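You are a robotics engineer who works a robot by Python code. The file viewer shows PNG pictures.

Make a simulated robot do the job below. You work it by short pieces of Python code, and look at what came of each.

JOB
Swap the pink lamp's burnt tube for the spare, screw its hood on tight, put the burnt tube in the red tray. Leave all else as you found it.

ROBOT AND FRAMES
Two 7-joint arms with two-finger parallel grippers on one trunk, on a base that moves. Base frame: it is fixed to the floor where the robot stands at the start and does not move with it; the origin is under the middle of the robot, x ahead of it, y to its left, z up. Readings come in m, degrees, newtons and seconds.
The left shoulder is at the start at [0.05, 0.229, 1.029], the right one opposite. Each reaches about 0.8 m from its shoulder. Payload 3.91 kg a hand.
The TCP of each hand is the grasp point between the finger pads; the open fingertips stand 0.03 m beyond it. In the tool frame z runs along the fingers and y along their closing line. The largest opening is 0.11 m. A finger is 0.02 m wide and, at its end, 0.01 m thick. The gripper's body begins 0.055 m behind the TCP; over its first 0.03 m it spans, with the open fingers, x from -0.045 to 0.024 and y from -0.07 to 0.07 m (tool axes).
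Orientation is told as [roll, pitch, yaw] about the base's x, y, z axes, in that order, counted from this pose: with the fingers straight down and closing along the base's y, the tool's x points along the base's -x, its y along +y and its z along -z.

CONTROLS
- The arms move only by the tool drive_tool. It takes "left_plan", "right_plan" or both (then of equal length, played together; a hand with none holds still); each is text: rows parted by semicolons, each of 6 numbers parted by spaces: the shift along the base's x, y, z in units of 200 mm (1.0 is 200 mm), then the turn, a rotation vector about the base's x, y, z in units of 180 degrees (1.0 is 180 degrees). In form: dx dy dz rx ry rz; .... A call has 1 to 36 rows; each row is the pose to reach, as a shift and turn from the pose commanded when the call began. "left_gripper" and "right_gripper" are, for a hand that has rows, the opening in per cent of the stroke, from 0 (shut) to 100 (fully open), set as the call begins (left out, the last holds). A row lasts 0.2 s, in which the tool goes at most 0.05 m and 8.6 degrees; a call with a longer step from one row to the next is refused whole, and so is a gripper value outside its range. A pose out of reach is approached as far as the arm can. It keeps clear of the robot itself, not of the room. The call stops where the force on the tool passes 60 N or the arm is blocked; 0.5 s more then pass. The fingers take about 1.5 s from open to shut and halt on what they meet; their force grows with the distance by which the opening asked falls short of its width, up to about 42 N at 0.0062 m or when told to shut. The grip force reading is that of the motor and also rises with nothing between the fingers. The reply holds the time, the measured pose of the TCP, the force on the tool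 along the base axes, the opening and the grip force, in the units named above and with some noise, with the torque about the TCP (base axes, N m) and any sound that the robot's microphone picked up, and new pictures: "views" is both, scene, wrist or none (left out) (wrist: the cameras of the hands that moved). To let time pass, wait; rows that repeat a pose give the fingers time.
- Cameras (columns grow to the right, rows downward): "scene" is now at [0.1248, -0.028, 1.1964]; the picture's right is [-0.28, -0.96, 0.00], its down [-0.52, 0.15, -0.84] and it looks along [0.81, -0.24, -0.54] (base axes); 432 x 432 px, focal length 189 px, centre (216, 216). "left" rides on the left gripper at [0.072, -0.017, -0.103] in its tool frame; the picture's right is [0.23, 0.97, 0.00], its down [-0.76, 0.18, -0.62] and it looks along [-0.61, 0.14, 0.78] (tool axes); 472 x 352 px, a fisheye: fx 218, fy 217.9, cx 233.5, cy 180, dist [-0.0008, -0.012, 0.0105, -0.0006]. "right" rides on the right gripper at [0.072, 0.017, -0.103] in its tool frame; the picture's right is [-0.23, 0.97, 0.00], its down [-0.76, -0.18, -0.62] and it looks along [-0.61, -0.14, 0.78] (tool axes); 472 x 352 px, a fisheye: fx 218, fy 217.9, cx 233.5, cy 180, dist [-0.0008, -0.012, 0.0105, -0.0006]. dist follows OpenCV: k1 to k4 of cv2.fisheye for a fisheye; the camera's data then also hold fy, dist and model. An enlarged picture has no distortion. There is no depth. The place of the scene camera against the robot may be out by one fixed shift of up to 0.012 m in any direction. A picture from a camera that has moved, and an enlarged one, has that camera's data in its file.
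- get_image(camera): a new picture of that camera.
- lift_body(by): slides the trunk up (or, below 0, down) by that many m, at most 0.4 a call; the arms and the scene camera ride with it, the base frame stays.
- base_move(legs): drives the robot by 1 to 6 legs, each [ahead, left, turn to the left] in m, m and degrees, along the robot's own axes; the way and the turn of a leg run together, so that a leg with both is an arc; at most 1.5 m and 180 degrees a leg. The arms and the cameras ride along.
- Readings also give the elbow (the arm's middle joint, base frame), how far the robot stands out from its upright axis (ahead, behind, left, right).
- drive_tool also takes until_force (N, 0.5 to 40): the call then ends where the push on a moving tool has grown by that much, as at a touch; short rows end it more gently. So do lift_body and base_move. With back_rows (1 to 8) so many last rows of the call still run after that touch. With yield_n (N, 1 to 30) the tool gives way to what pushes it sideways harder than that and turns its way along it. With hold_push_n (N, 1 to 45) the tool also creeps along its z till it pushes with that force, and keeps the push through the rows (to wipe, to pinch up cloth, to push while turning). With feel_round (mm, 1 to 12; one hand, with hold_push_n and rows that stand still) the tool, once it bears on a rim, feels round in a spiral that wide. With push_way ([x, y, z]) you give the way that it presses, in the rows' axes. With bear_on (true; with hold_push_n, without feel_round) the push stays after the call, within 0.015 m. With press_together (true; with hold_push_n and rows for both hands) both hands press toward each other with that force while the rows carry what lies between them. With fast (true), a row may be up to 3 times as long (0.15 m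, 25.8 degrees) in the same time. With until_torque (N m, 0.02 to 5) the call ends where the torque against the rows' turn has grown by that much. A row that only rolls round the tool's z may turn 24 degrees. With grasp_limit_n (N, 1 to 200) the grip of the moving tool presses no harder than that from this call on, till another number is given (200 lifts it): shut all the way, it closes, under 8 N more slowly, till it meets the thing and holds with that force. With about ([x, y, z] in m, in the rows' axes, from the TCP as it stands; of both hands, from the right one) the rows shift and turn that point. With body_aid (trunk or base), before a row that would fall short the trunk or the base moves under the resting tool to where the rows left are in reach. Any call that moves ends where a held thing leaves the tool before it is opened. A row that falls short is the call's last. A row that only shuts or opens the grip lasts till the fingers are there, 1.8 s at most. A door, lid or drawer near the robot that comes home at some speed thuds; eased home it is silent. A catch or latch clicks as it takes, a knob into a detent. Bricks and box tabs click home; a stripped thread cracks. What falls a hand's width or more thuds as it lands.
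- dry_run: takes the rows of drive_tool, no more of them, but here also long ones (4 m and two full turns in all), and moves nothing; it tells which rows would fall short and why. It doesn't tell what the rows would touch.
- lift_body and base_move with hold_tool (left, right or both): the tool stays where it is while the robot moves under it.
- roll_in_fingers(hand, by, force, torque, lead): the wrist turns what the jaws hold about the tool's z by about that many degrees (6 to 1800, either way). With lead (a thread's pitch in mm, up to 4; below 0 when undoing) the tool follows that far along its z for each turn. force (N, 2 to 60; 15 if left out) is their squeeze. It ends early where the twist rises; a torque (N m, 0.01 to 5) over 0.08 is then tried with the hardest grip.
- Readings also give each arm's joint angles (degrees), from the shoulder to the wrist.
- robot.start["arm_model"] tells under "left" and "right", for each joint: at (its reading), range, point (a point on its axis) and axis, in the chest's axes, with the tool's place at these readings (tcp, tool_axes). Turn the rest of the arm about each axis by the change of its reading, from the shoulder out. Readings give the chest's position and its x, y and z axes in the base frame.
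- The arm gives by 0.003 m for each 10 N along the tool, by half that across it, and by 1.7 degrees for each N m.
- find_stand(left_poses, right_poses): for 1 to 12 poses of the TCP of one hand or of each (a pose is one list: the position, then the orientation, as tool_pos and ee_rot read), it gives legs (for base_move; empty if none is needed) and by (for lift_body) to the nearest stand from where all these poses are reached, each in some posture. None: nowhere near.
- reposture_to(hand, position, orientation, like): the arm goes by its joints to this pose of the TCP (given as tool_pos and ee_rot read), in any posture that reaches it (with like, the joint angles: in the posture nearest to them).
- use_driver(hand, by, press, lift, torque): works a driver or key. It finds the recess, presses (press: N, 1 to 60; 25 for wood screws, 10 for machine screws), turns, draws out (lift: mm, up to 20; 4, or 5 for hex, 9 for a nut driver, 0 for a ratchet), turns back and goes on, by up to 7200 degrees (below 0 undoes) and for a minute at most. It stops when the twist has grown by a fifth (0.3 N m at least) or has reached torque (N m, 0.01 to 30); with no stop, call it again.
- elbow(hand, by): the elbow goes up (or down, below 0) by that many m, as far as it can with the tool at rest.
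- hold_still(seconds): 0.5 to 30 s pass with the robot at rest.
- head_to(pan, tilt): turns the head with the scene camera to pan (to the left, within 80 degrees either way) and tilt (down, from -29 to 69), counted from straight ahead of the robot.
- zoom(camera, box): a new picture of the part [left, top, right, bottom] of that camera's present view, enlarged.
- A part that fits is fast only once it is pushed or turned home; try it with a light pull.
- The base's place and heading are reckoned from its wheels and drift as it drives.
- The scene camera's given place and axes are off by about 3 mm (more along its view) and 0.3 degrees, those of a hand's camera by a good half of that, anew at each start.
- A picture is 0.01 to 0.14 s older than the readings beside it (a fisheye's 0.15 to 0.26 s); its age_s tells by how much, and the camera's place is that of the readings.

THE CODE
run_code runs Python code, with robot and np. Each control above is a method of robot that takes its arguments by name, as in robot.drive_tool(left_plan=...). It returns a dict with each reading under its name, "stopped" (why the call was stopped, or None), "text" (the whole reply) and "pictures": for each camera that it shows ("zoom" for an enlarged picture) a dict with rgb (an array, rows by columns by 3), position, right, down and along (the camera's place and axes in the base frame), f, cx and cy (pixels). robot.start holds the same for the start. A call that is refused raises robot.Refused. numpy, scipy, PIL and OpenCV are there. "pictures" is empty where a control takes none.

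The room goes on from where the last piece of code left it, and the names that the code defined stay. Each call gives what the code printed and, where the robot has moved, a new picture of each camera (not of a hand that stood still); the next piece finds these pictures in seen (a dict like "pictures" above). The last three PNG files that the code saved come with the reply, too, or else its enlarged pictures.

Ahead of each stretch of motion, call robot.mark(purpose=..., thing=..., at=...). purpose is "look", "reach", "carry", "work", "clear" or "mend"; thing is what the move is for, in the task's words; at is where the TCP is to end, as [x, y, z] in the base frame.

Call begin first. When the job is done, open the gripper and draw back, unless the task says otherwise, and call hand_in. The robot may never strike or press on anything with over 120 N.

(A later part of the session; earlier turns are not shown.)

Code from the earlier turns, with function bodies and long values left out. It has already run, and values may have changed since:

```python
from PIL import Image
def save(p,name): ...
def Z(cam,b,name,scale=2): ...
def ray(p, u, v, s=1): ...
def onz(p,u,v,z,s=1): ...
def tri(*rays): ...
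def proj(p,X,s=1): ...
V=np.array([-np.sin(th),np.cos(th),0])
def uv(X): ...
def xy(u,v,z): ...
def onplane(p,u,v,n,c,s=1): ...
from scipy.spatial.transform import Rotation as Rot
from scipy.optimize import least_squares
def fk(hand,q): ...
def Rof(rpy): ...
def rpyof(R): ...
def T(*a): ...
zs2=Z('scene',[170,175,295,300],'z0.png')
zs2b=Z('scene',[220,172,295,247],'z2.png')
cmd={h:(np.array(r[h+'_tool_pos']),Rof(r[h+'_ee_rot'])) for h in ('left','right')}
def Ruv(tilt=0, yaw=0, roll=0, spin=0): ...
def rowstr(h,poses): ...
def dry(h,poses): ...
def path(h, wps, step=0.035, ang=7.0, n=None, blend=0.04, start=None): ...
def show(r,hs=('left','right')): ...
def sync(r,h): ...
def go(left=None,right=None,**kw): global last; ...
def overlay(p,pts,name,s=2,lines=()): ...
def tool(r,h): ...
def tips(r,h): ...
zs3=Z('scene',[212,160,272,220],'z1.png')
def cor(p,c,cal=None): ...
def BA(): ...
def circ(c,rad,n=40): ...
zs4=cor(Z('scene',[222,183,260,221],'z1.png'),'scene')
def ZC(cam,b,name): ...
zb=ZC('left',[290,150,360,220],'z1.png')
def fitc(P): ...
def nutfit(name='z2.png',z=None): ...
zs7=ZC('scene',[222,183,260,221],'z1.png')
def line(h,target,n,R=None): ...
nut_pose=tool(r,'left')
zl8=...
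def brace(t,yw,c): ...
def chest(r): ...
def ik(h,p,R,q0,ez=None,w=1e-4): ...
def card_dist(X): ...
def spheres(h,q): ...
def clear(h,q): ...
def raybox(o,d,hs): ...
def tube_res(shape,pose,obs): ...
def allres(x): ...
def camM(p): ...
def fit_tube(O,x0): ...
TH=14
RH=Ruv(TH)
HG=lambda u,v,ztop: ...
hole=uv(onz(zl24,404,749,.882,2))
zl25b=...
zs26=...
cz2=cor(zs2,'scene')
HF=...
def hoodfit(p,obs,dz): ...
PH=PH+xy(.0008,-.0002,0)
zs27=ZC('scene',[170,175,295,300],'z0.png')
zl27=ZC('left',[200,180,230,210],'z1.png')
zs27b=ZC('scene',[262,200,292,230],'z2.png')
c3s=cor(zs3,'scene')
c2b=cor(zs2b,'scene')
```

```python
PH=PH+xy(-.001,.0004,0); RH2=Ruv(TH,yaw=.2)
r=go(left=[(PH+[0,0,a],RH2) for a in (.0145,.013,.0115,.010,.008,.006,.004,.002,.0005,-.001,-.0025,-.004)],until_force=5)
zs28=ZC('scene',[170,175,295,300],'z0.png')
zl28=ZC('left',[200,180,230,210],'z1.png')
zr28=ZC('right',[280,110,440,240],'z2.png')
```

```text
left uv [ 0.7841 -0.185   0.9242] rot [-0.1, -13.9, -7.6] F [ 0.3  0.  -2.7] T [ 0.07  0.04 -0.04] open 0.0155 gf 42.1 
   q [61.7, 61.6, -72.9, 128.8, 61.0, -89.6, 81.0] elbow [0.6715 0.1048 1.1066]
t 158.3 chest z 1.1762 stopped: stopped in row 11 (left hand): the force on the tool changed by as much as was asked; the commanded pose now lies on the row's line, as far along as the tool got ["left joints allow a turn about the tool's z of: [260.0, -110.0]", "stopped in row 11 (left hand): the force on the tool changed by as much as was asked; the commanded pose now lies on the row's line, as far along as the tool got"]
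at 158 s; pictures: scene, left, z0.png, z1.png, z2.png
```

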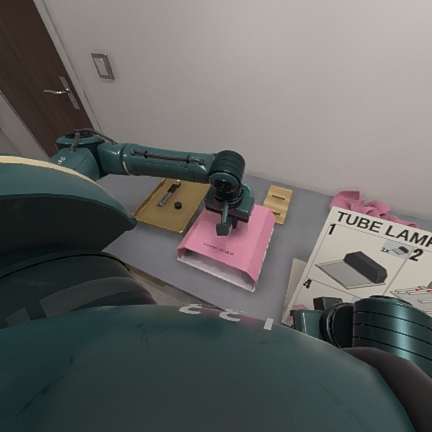

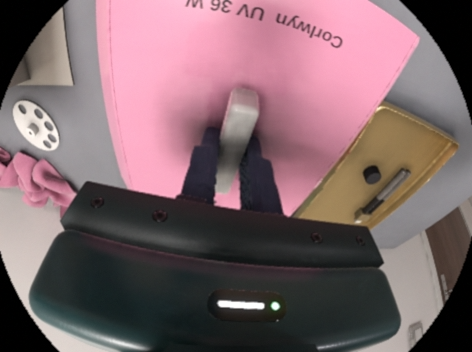

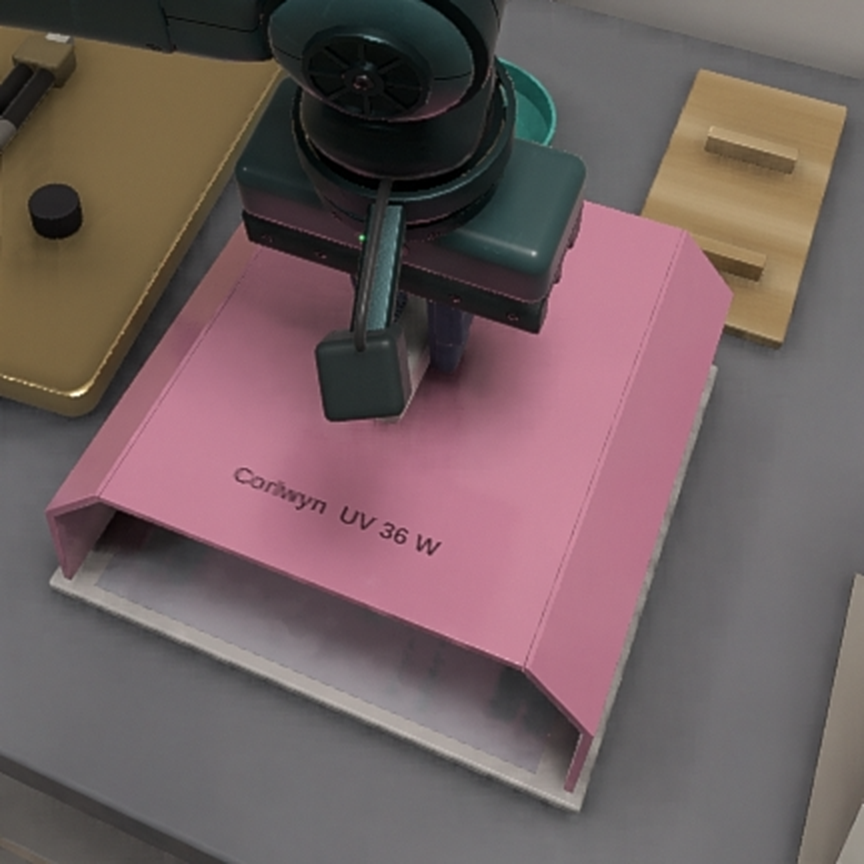

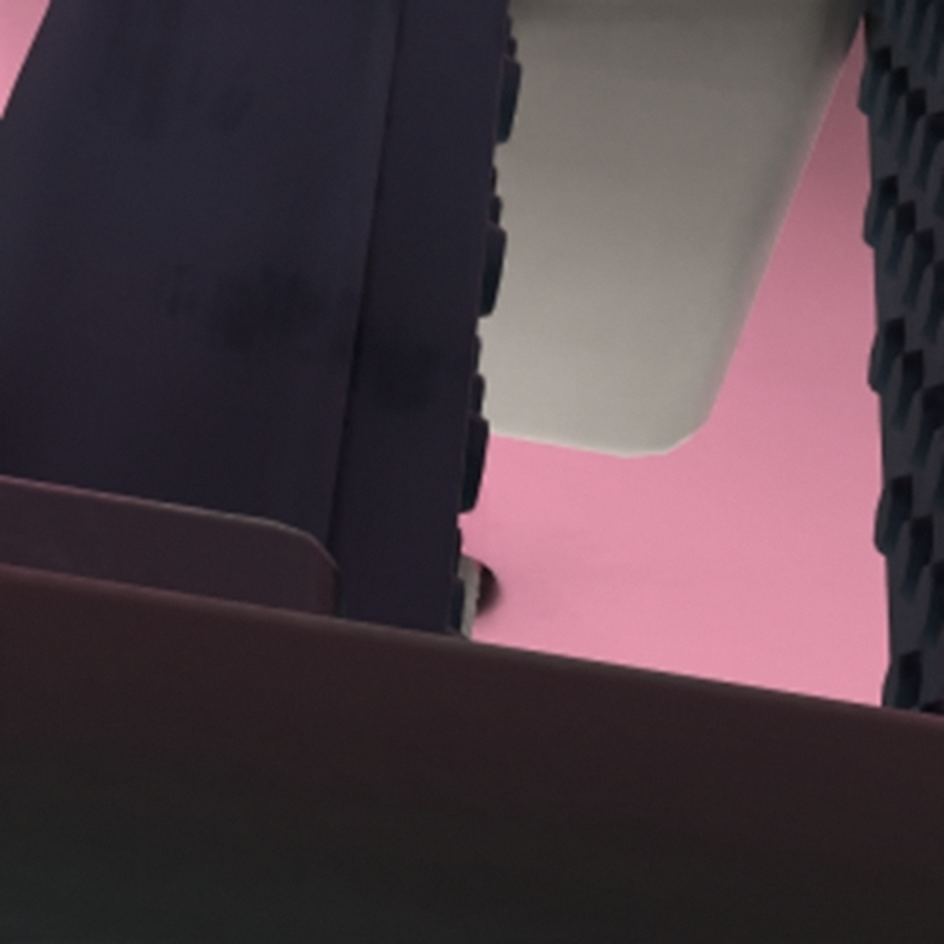

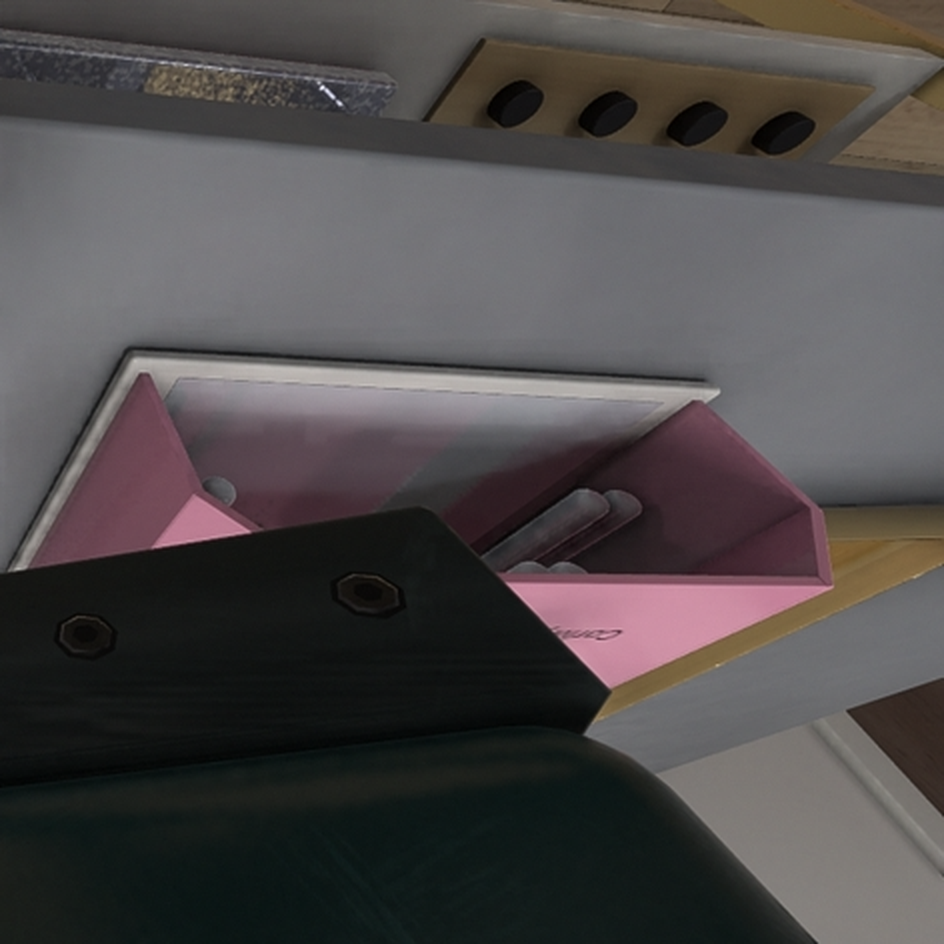

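```python
robot.mark(purpose='clear',thing="the lamp's hood",at=list(PH+[0,0,.06]))
p,R=cmd['left']
r=go(left=[(p-[0,0,.001],R)],left_gripper=42)
PN=xy(.8608,.0489,.8352)
pl=path('left',[(p+[0,0,.065],RH),(PN+[0,0,.14]-0.01*V,Ruv()),(PN+[0,0,.04],Ruv()),(PN,Ruv())],step=.028,blend=.035)
d=dry('left',pl); print(len(pl),d)
if 'every row' in d:
    robot.mark(purpose='reach',thing="the hood's nut",at=list(PN))
    r=go(left=pl)
    zl29=ZC('left',[195,108,265,178],'z0.png')
    zs29=ZC('scene',[222,183,260,221],'z1.png')
    zs29b=ZC('scene',[170,175,295,300],'z2.png')
```

```text
left uv [ 0.7842 -0.1854  0.9237] rot [-0.1, -13.9, -7.6] F [-0.6 -0.1  1. ] T [ 0.01 -0.02  0.01] open 0.0463 gf 0.1 
   q [61.6, 61.5, -72.9, 128.7, 60.9, -89.6, 81.0] elbow [0.6721 0.1075 1.1036]
t 159.0 chest z 1.1763 stopped: None ["left joints allow a turn about the tool's z of: [260.0, -110.0]"]
17 every row is in reach
left uv [0.8603 0.0486 0.8347] rot [0.2, 0.2, -8.1] F [0.1 0.3 0.1] T [ 0.05 -0.02 -0.01] open 0.0463 gf 0.1 
   q [53.3, 78.5, -74.9, 90.7, 82.4, -69.4, 28.4] elbow [0.6044 0.1659 1.1365]
t 162.9 chest z 1.176 stopped: None ["left joints allow a turn about the tool's z of: [200.0, -140.0]"]
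at 163 s; pictures: scene, left, z0.png, z1.png, z2.png
```

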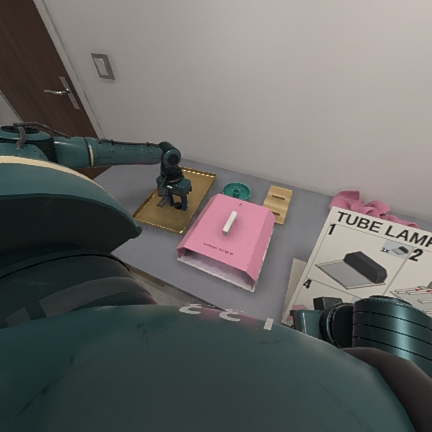

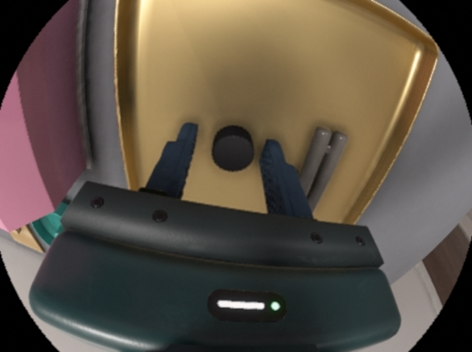

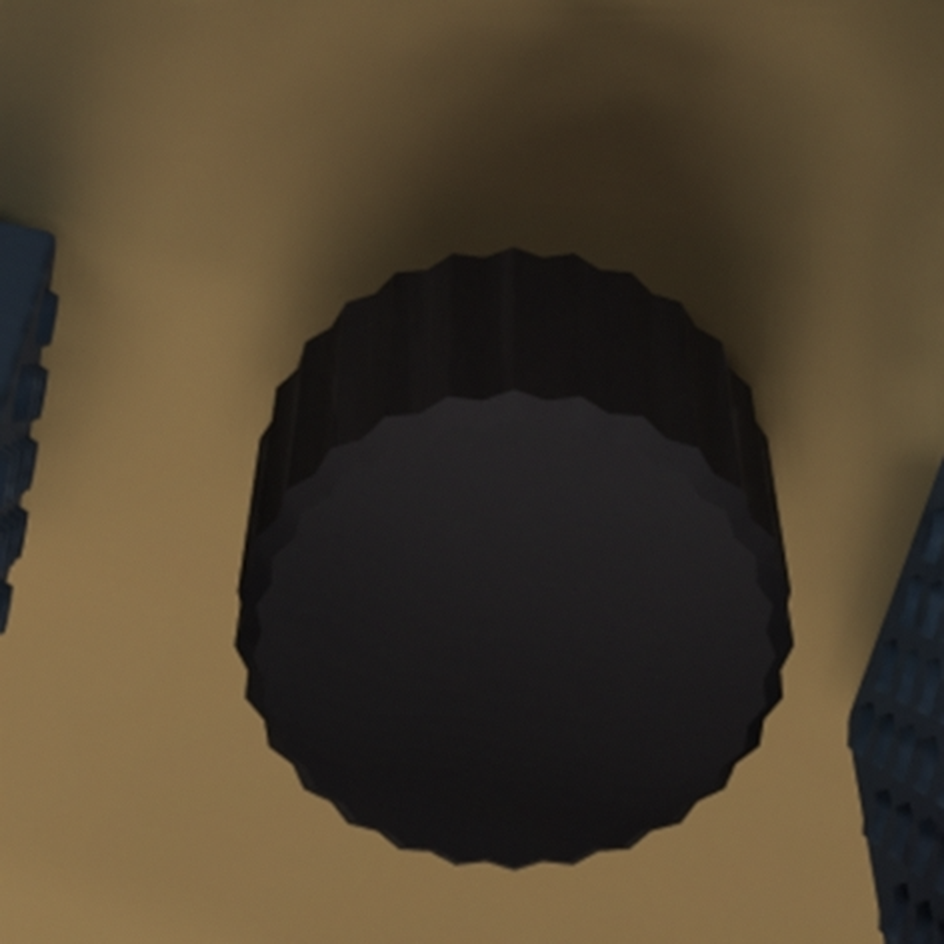

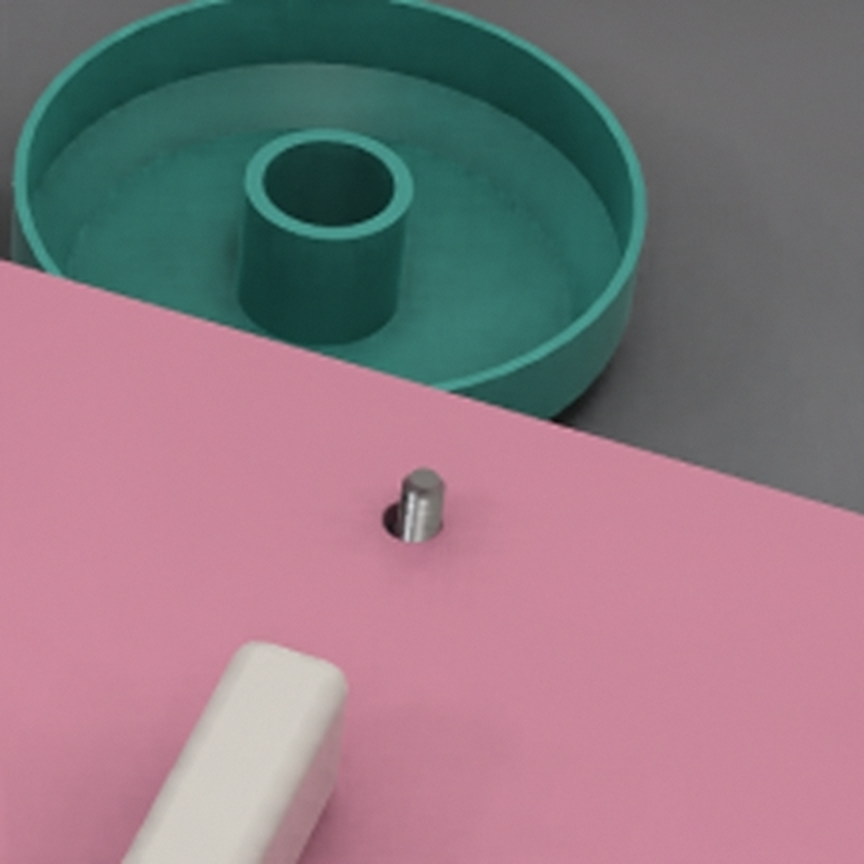

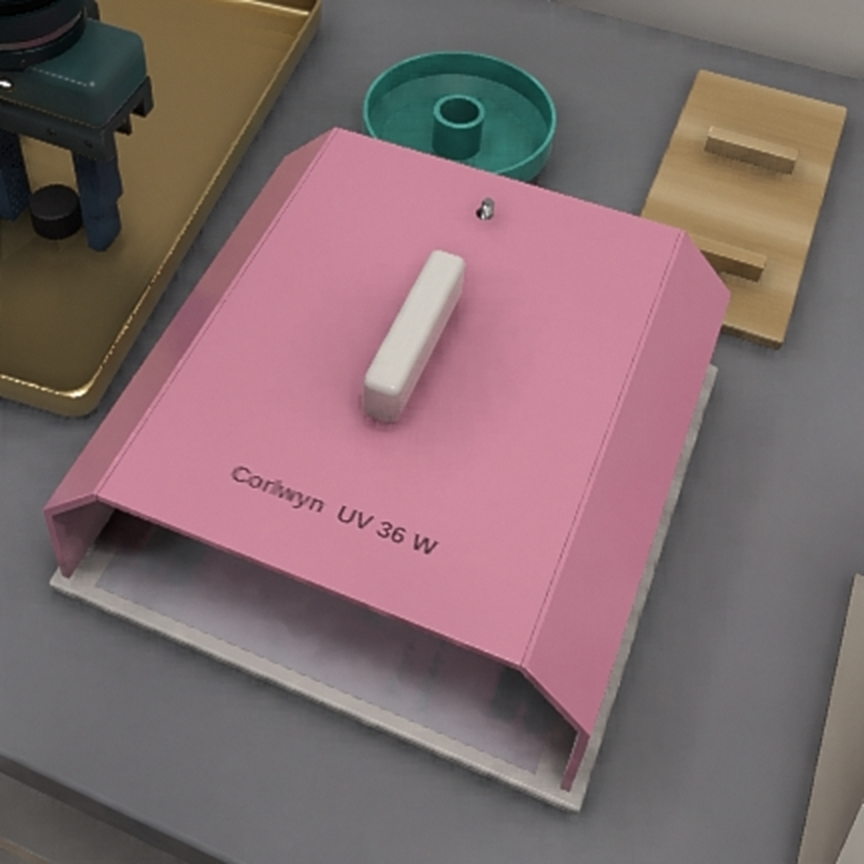

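```python
from scipy.optimize import brentq
def nutpos(p,pts,z0):
    z=brentq(lambda z: fitc([uv(onz(p,*q,z,2)) for q in pts])[1]-.028,z0-.02,z0+.02)
    return np.r_[fitc([uv(onz(p,*q,z,2)) for q in pts])[0],z]
npos=nutpos(zl29,[(234,646),(244,696),(267,745),(301,787),(346,823),(398,848),(456,865),(514,870),(573,865),(631,848),(683,823),(727,788),(761,745),(784,696),(794,645),(515,388)],.817)
print(npos,uv(tool(r,'left')[0]),npos-uv(tool(r,'left')[0]))
# nut as it sat when it came off the thread
n6=nutpos(zl8,[(319,568),(334,613),(369,647),(416,664),(441,666),(467,664),(514,646),(548,612),(561,567),(441,457)],.817); print(n6-uv(nut_pose[0]))
print('in cam',camM(zl8).T@(xy(*n6)-zl8['position']),camM(zl29).T@(xy(*npos)-zl29['position']))
dn=uv(xy(*npos)-zl29['position']-camM(zl29)@(camM(zl8).T@(xy(*n6)-zl8['position']))); print(dn)
```

```text
[0.8604 0.0505 0.8178] [0.8603 0.0486 0.8347] [ 0.0001  0.0019 -0.0169]
[ 0.0002  0.0018 -0.0177]
in cam [-0.0025 -0.0167  0.1413] [-0.0003 -0.0162  0.1394]
[-0.0012  0.002   0.0018]
at 163 s; pictures: none, as the robot has not moved
```

```python
PN=PN+xy(-.0002,.0018,0)
r=go(left=[(PN,Ruv())]*3,left_gripper=0,grasp_limit_n=25)
PST=xy(.8772,-.1859,.9222)
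pl=path('left',[(PN+[0,0,.125],Ruv()),(PST+[0,0,.05],Ruv()),(PST+[0,0,.02],Ruv())],step=.028,blend=.025)
d=dry('left',pl); print(len(pl),d)
if 'every row' in d and .025<r['left_opening']<.029:
    robot.mark(purpose='carry',thing="the hood's nut",at=list(PST+[0,0,.005]))
    r=go(left=pl)
    zl30=ZC('left',[160,85,310,200],'z0.png')
    zs30=ZC('scene',[222,183,260,221],'z1.png')
    zl30b=ZC('left',[195,108,265,178],'z2.png')
```

```text
left uv [0.8611 0.0509 0.8334] rot [0.2, 0.1, -8.1] F [0.1 0.5 0.1] T [0.01 0.   0.01] open 0.0278 gf 18.3 
   q [53.4, 78.6, -74.8, 90.5, 82.5, -69.4, 28.1] elbow [0.6044 0.1659 1.1365]
t 163.7 chest z 1.176 stopped: None ['left_mean force: [0.09, -0.22, 0.02]', 'right_mean force: [0.17, 0.03, -0.33]', "left joints allow a turn about the tool's z of: [200.0, -140.0]"]
16 every row is in reach
left uv [ 0.8785 -0.187   0.9416] rot [0.2, 0.2, -8.1] F [-0.4 -0.5  0.3] T [-0.02  0.02 -0.03] open 0.0269 gf 24.4 
   q [67.5, 51.0, -68.0, 98.0, 76.8, -96.1, 59.4] elbow [0.7123 0.0586 1.1034]
t 167.3 chest z 1.1776 stopped: None ["left joints allow a turn about the tool's z of: [230.0, -110.0]"]
at 167 s; pictures: scene, left, z0.png, z1.png, z2.png
```

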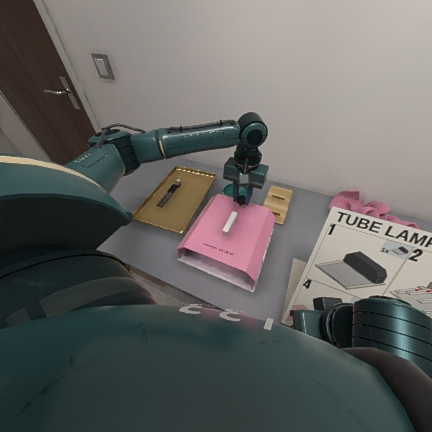

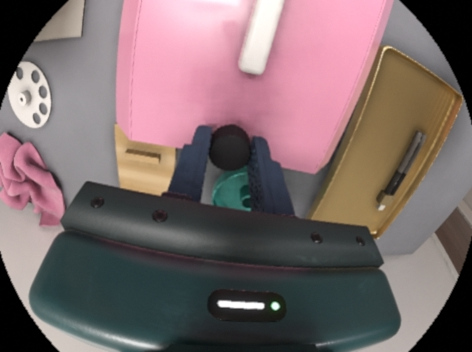

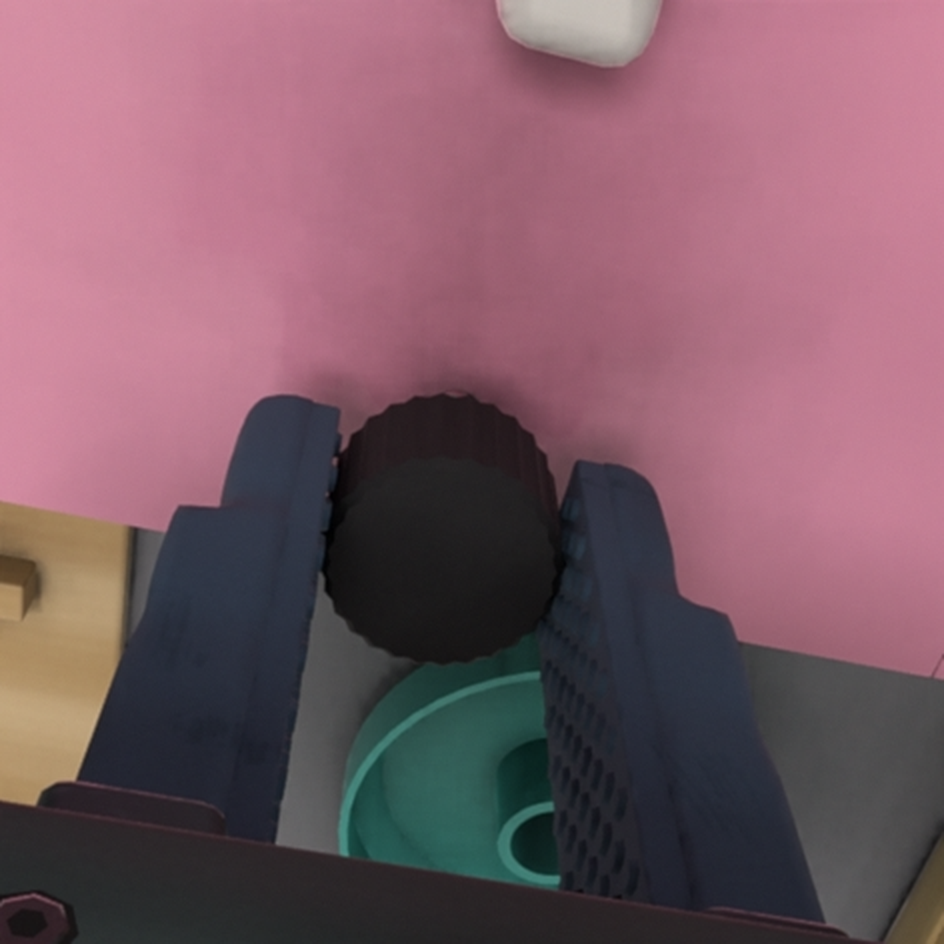

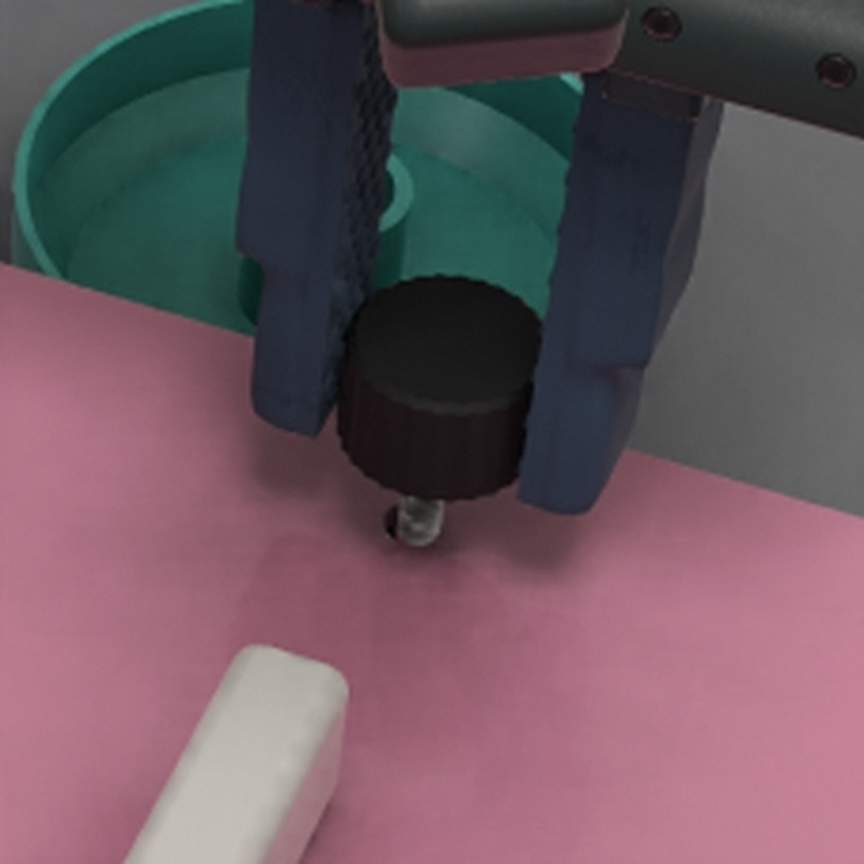

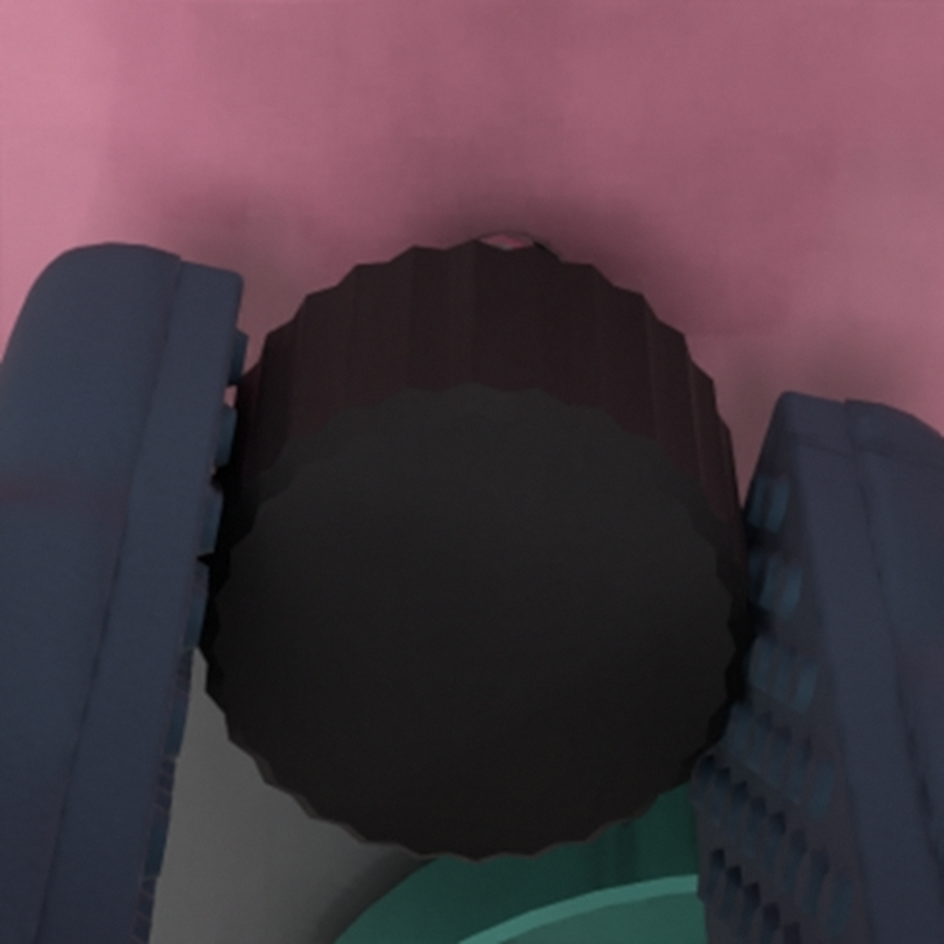

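```python
n30=nutpos(zl30b,[(206,690),(229,740),(264,783),(309,817),(362,843),(419,858),(477,862),(534,857),(591,839),(641,813),(686,778),(752,632),(472,381)],.924); print('nut (hand cam)',n30,uv(tool(r,'left')[0]))
for z in (.888,.889):
    print('hole',fitc([uv(onz(zl30b,*q,z,2)) for q in [(478,239),(510,232),(540,239),(562,260)]]),uv(onz(zl30b,516,232,z,2)),'back edge',uv(onz(zl30,100,518,z,2)),uv(onz(zl30,900,671,z,2)),'crease',uv(onz(zl30,935,675,z,2)))
print('earlier: crease',uv(onz(zb,341,485,.888,2)),'nut .8766 -.1862')
zb0=.888
print('scene seated',fitc([uv(onz(zs4,*q,.904,2)) for q in [(328,445),(431,374),(533,452),(431,520)]]),uv(onz(zs4,424,593,zb0,2)),uv(onz(zs4,330,238,.826,2)))
for dz in (.018,.019,.020): print('scene now',dz,uv(onz(zs30,437,499,zb0+dz,2)),uv(onz(zs30,444,275,.904+dz,2)),uv(onz(zs4,431,374,.904,2)))
print('stud',uv(onz(zs30,419,547,.888,2)),uv(onz(zs7,422,542,.888,2)))
```

```text
nut (hand cam) [ 0.8794 -0.1859  0.9251] [ 0.8785 -0.187   0.9416]
hole (array([ 0.8776, -0.1844]), np.float64(0.007469904423128008)) [ 0.8739 -0.1848  0.888 ] back edge [ 0.9046 -0.2314  0.888 ] [ 0.9045 -0.1059  0.888 ] crease [ 0.904  -0.1001  0.888 ]
hole (array([ 0.8772, -0.1845]), np.float64(0.007422345368926609)) [ 0.8735 -0.1849  0.889 ] back edge [ 0.904  -0.2312  0.889 ] [ 0.9039 -0.1065  0.889 ] crease [ 0.9034 -0.1007  0.889 ]
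earlier: crease [ 0.9031 -0.1017  0.888 ] nut .8766 -.1862
scene seated (array([ 0.8798, -0.1852]), np.float64(0.02871886362638205)) [ 0.8679 -0.1901  0.888 ] [ 1.0013 -0.1333  0.826 ]
scene now 0.018 [ 0.869  -0.1898  0.906 ] [ 0.8949 -0.1801  0.922 ] [ 0.8936 -0.1805  0.904 ]
scene now 0.019 [ 0.868 -0.19   0.907] [ 0.8938 -0.1804  0.923 ] [ 0.8936 -0.1805  0.904 ]
scene now 0.02 [ 0.867  -0.1903  0.908 ] [ 0.8927 -0.1807  0.924 ] [ 0.8936 -0.1805  0.904 ]
stud [ 0.8768 -0.1864  0.888 ] [ 0.8764 -0.1867  0.888 ]
at 167 s; pictures: none, as the robot has not moved
```

```python
PST=PST+xy(-.0008,.0004,0)
r=go(left=[(PST+[0,0,a],Ruv()) for a in (.017,.014,.012,.0105,.009,.008,.007,.006,.005,.004,.003,.002,.001)],until_force=3)
zl31=ZC('left',[160,85,310,200],'z0.png')
zs31=ZC('scene',[222,183,260,221],'z1.png')
```

```text
left uv [ 0.8768 -0.1867  0.9307] rot [0.2, 0.1, -8.1] F [-0.2  0.7  0.2] T [-0.02 -0.    0.02] open 0.0269 gf 24.6 
   q [68.0, 51.4, -70.4, 98.1, 76.8, -94.0, 59.6] elbow [0.707  0.0621 1.1064]
t 169.4 chest z 1.177 stopped: stopped in row 8 (left hand): the force on the tool changed by as much as was asked; the commanded pose now lies on the row's line, as far along as the tool got ["left joints allow a turn about the tool's z of: [230.0, -110.0]", "stopped in row 8 (left hand): the force on the tool changed by as much as was asked; the commanded pose now lies on the row's line, as far along as the tool got"]
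at 169 s; pictures: scene, left, z0.png, z1.png
```

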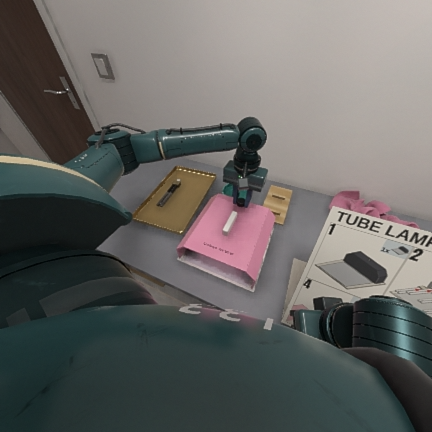

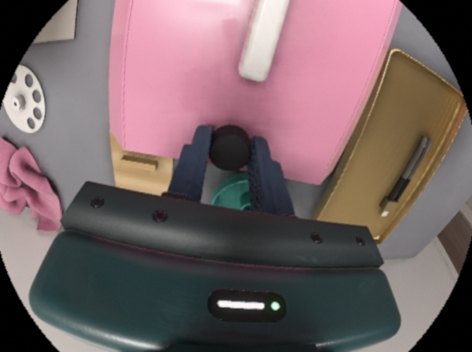

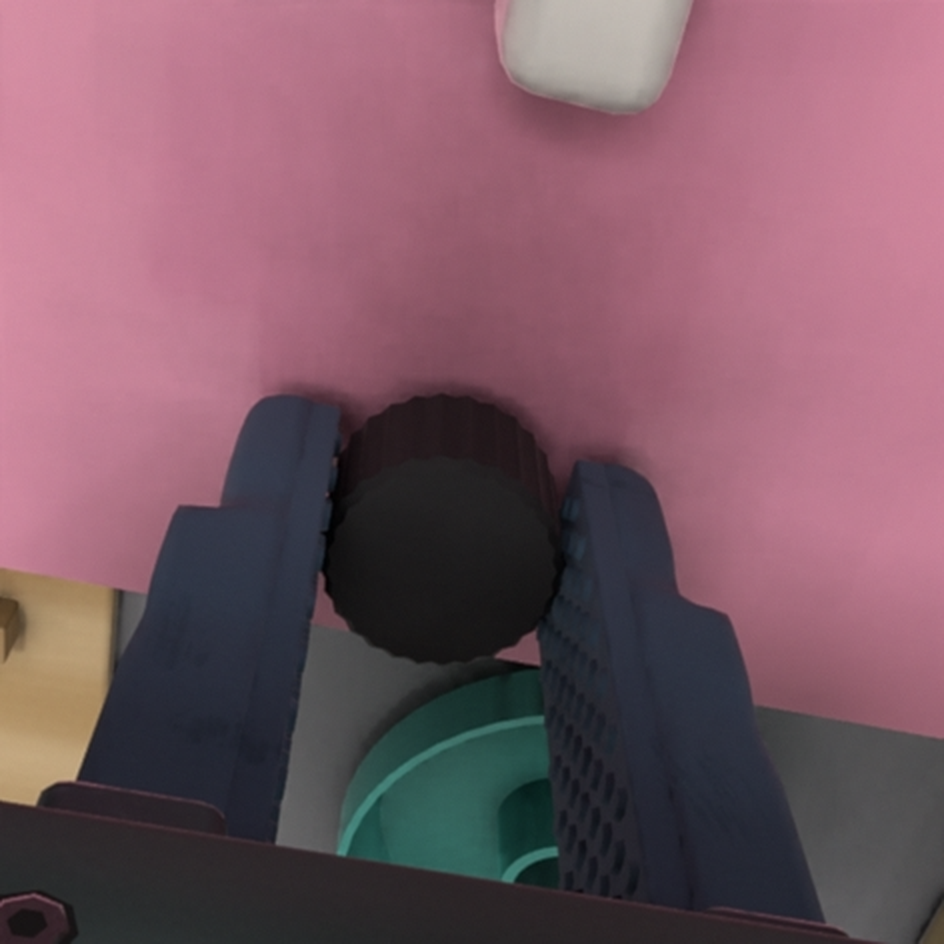

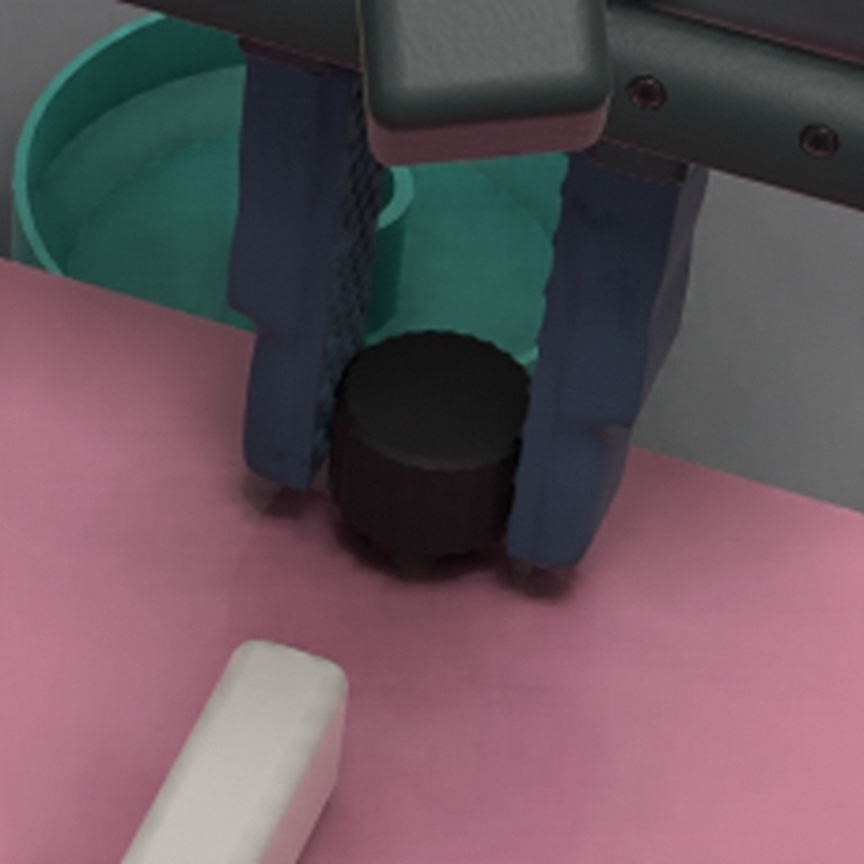

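```python
robot.mark(purpose='work',thing="the hood's nut (screw it on)",at=list(PST))
def spin(h,degs):
    p,R=cmd[h]; return [(p,R@Rot.from_rotvec([0,0,np.radians(a)]).as_matrix()) for a in degs]
r=go(left=spin('left',[0,-12,-30,-48,-66,-80,-80]),hold_push_n=4)
zs32=ZC('scene',[222,183,260,221],'z1.png')
zl32=ZC('left',[160,85,310,200],'z0.png')
```

```text
left uv [ 0.8771 -0.1868  0.9256] rot [-0.1, -0.1, 71.2] F [ 0.5 -0.6  2.9] T [ 0.    0.06 -0.33] open 0.0269 gf 23.0 
   q [62.1, 49.9, -63.1, 97.9, 73.0, -97.1, 137.9] elbow [0.7057 0.0602 1.0855]
t 171.0 chest z 1.177 stopped: None ["left joints allow a turn about the tool's z of: [310.0, -30.0]"]
at 171 s; pictures: scene, left, z1.png, z0.png
```

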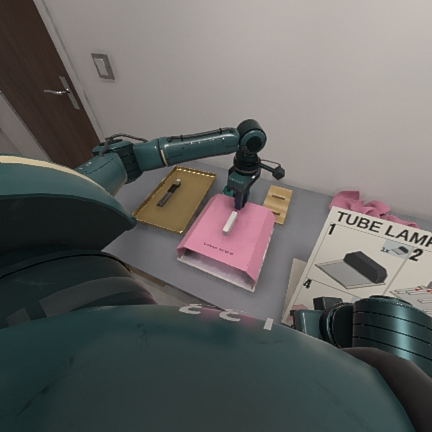

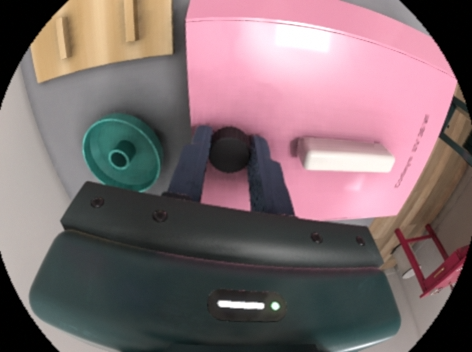

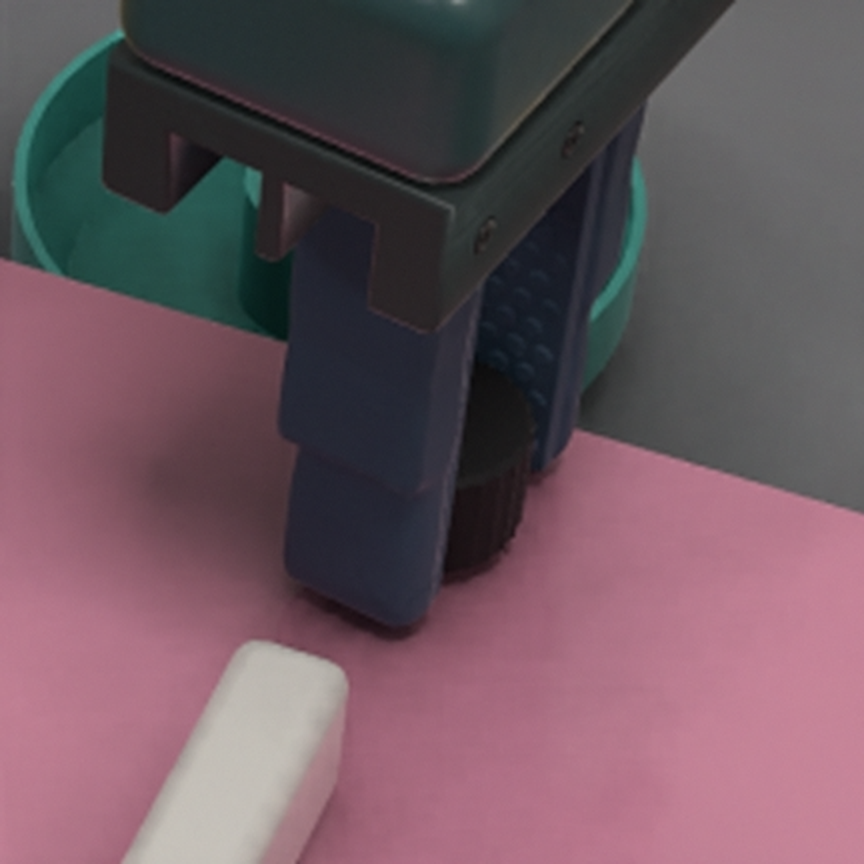

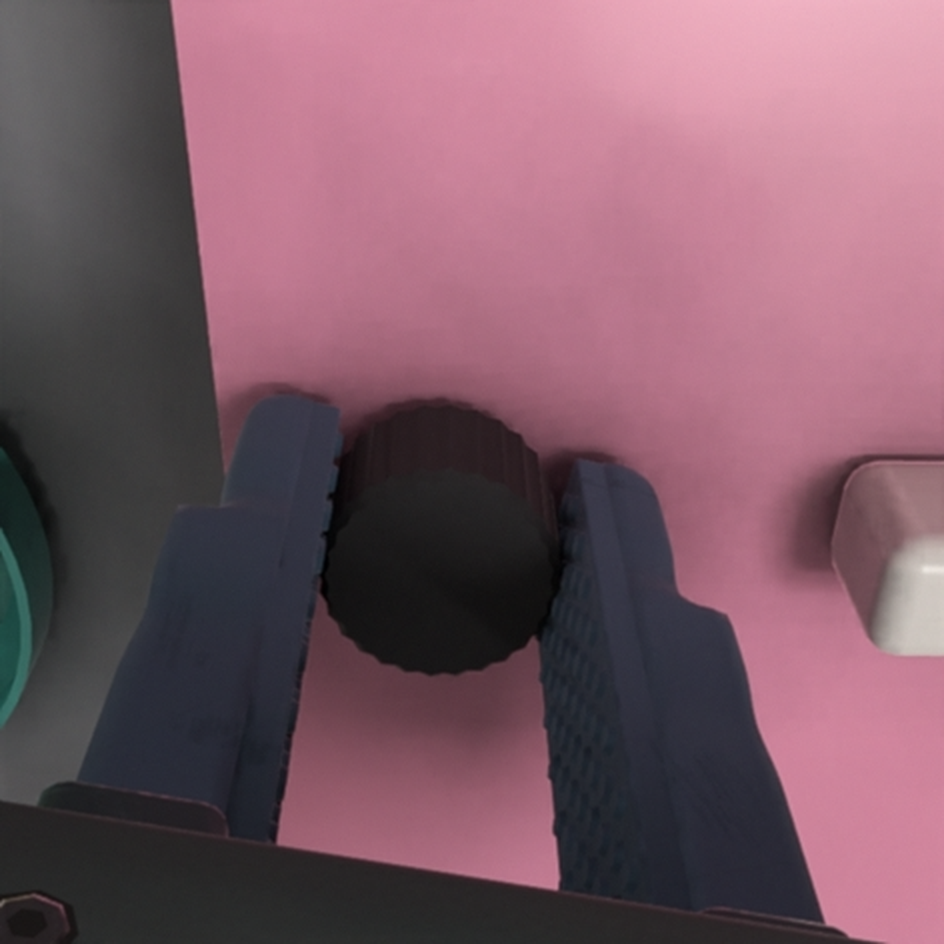

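```python
zl32b=ZC('left',[195,108,265,178],'z0.png')
im=np.clip(zl32b['rgb'].astype(float)*2.5,0,255).astype(np.uint8); Image.fromarray(im).resize((944,944),Image.LANCZOS).save('z0.png')
zs32b=ZC('scene',[170,175,295,300],'z1.png')
```

```text
at 171 s; pictures: z0.png, z1.png
```

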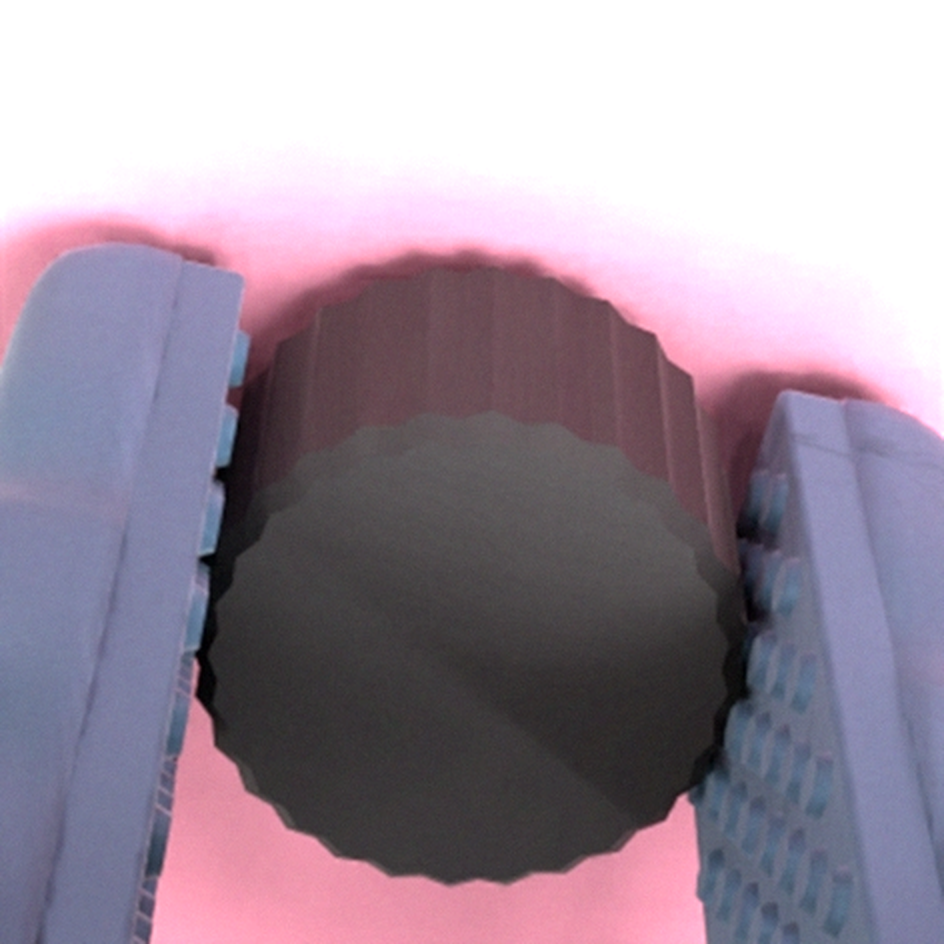

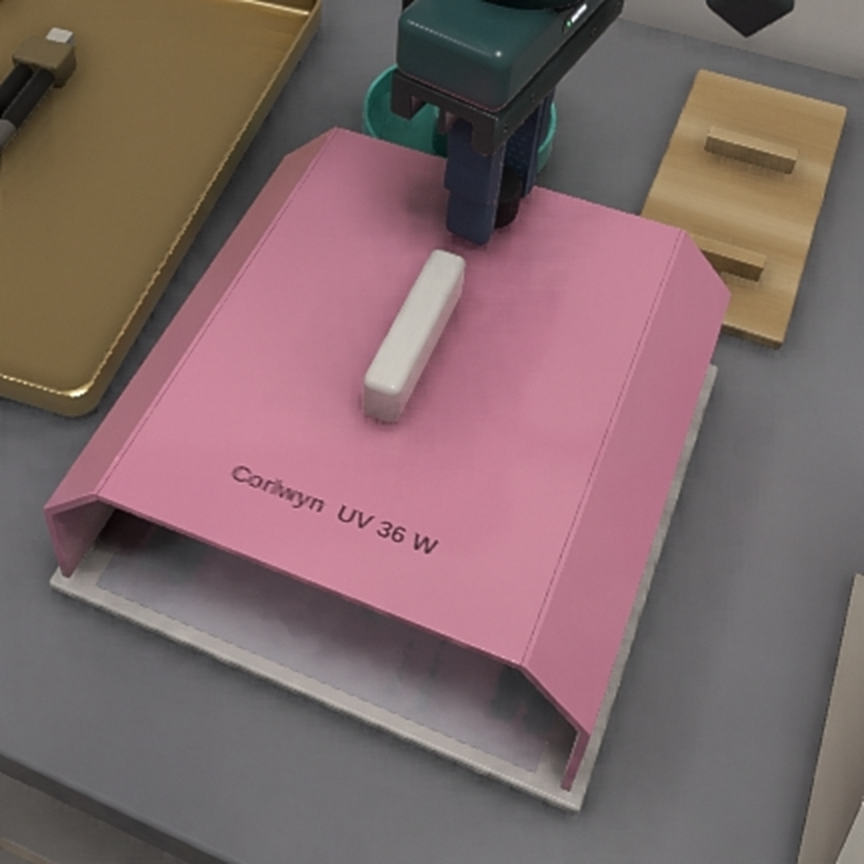

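```python
r=go(left=spin('left',[8,20]),hold_push_n=3)
if abs(r['left_ft_torque'][2])<0.1:
    r=go(left=spin('left',list(np.arange(20,281,20))),hold_push_n=3,until_torque=0.15)
zs33=ZC('scene',[222,183,260,221],'z1.png')
zl33=ZC('left',[160,85,310,200],'z0.png')
```

```text
left uv [ 0.8768 -0.1867  0.9255] rot [-0.1, -0.2, 52.3] F [1.1 0.2 1.9] T [0.03 0.01 0.02] open 0.0268 gf 22.6 
   q [62.7, 50.2, -63.9, 98.0, 73.5, -96.6, 119.1] elbow [0.7035 0.06   1.0888]
t 171.9 chest z 1.177 stopped: None ["left joints allow a turn about the tool's z of: [290.0, -50.0]"]
left uv [ 0.8775 -0.1866  0.9248] rot [-0.1, 0.1, 131.8] F [ 2.9 -1.2  3.6] T [-0.18 -0.    0.  ] open 0.0268 gf 22.4 
   q [70.1, 51.9, -74.3, 97.6, 77.9, -91.3, -160.4] elbow [0.7114 0.065  1.1109]
t 175.2 chest z 1.177 stopped: None ["left joints allow a turn about the tool's z of: [10.0, -340.0]"]
at 175 s; pictures: scene, left, z1.png, z0.png
```

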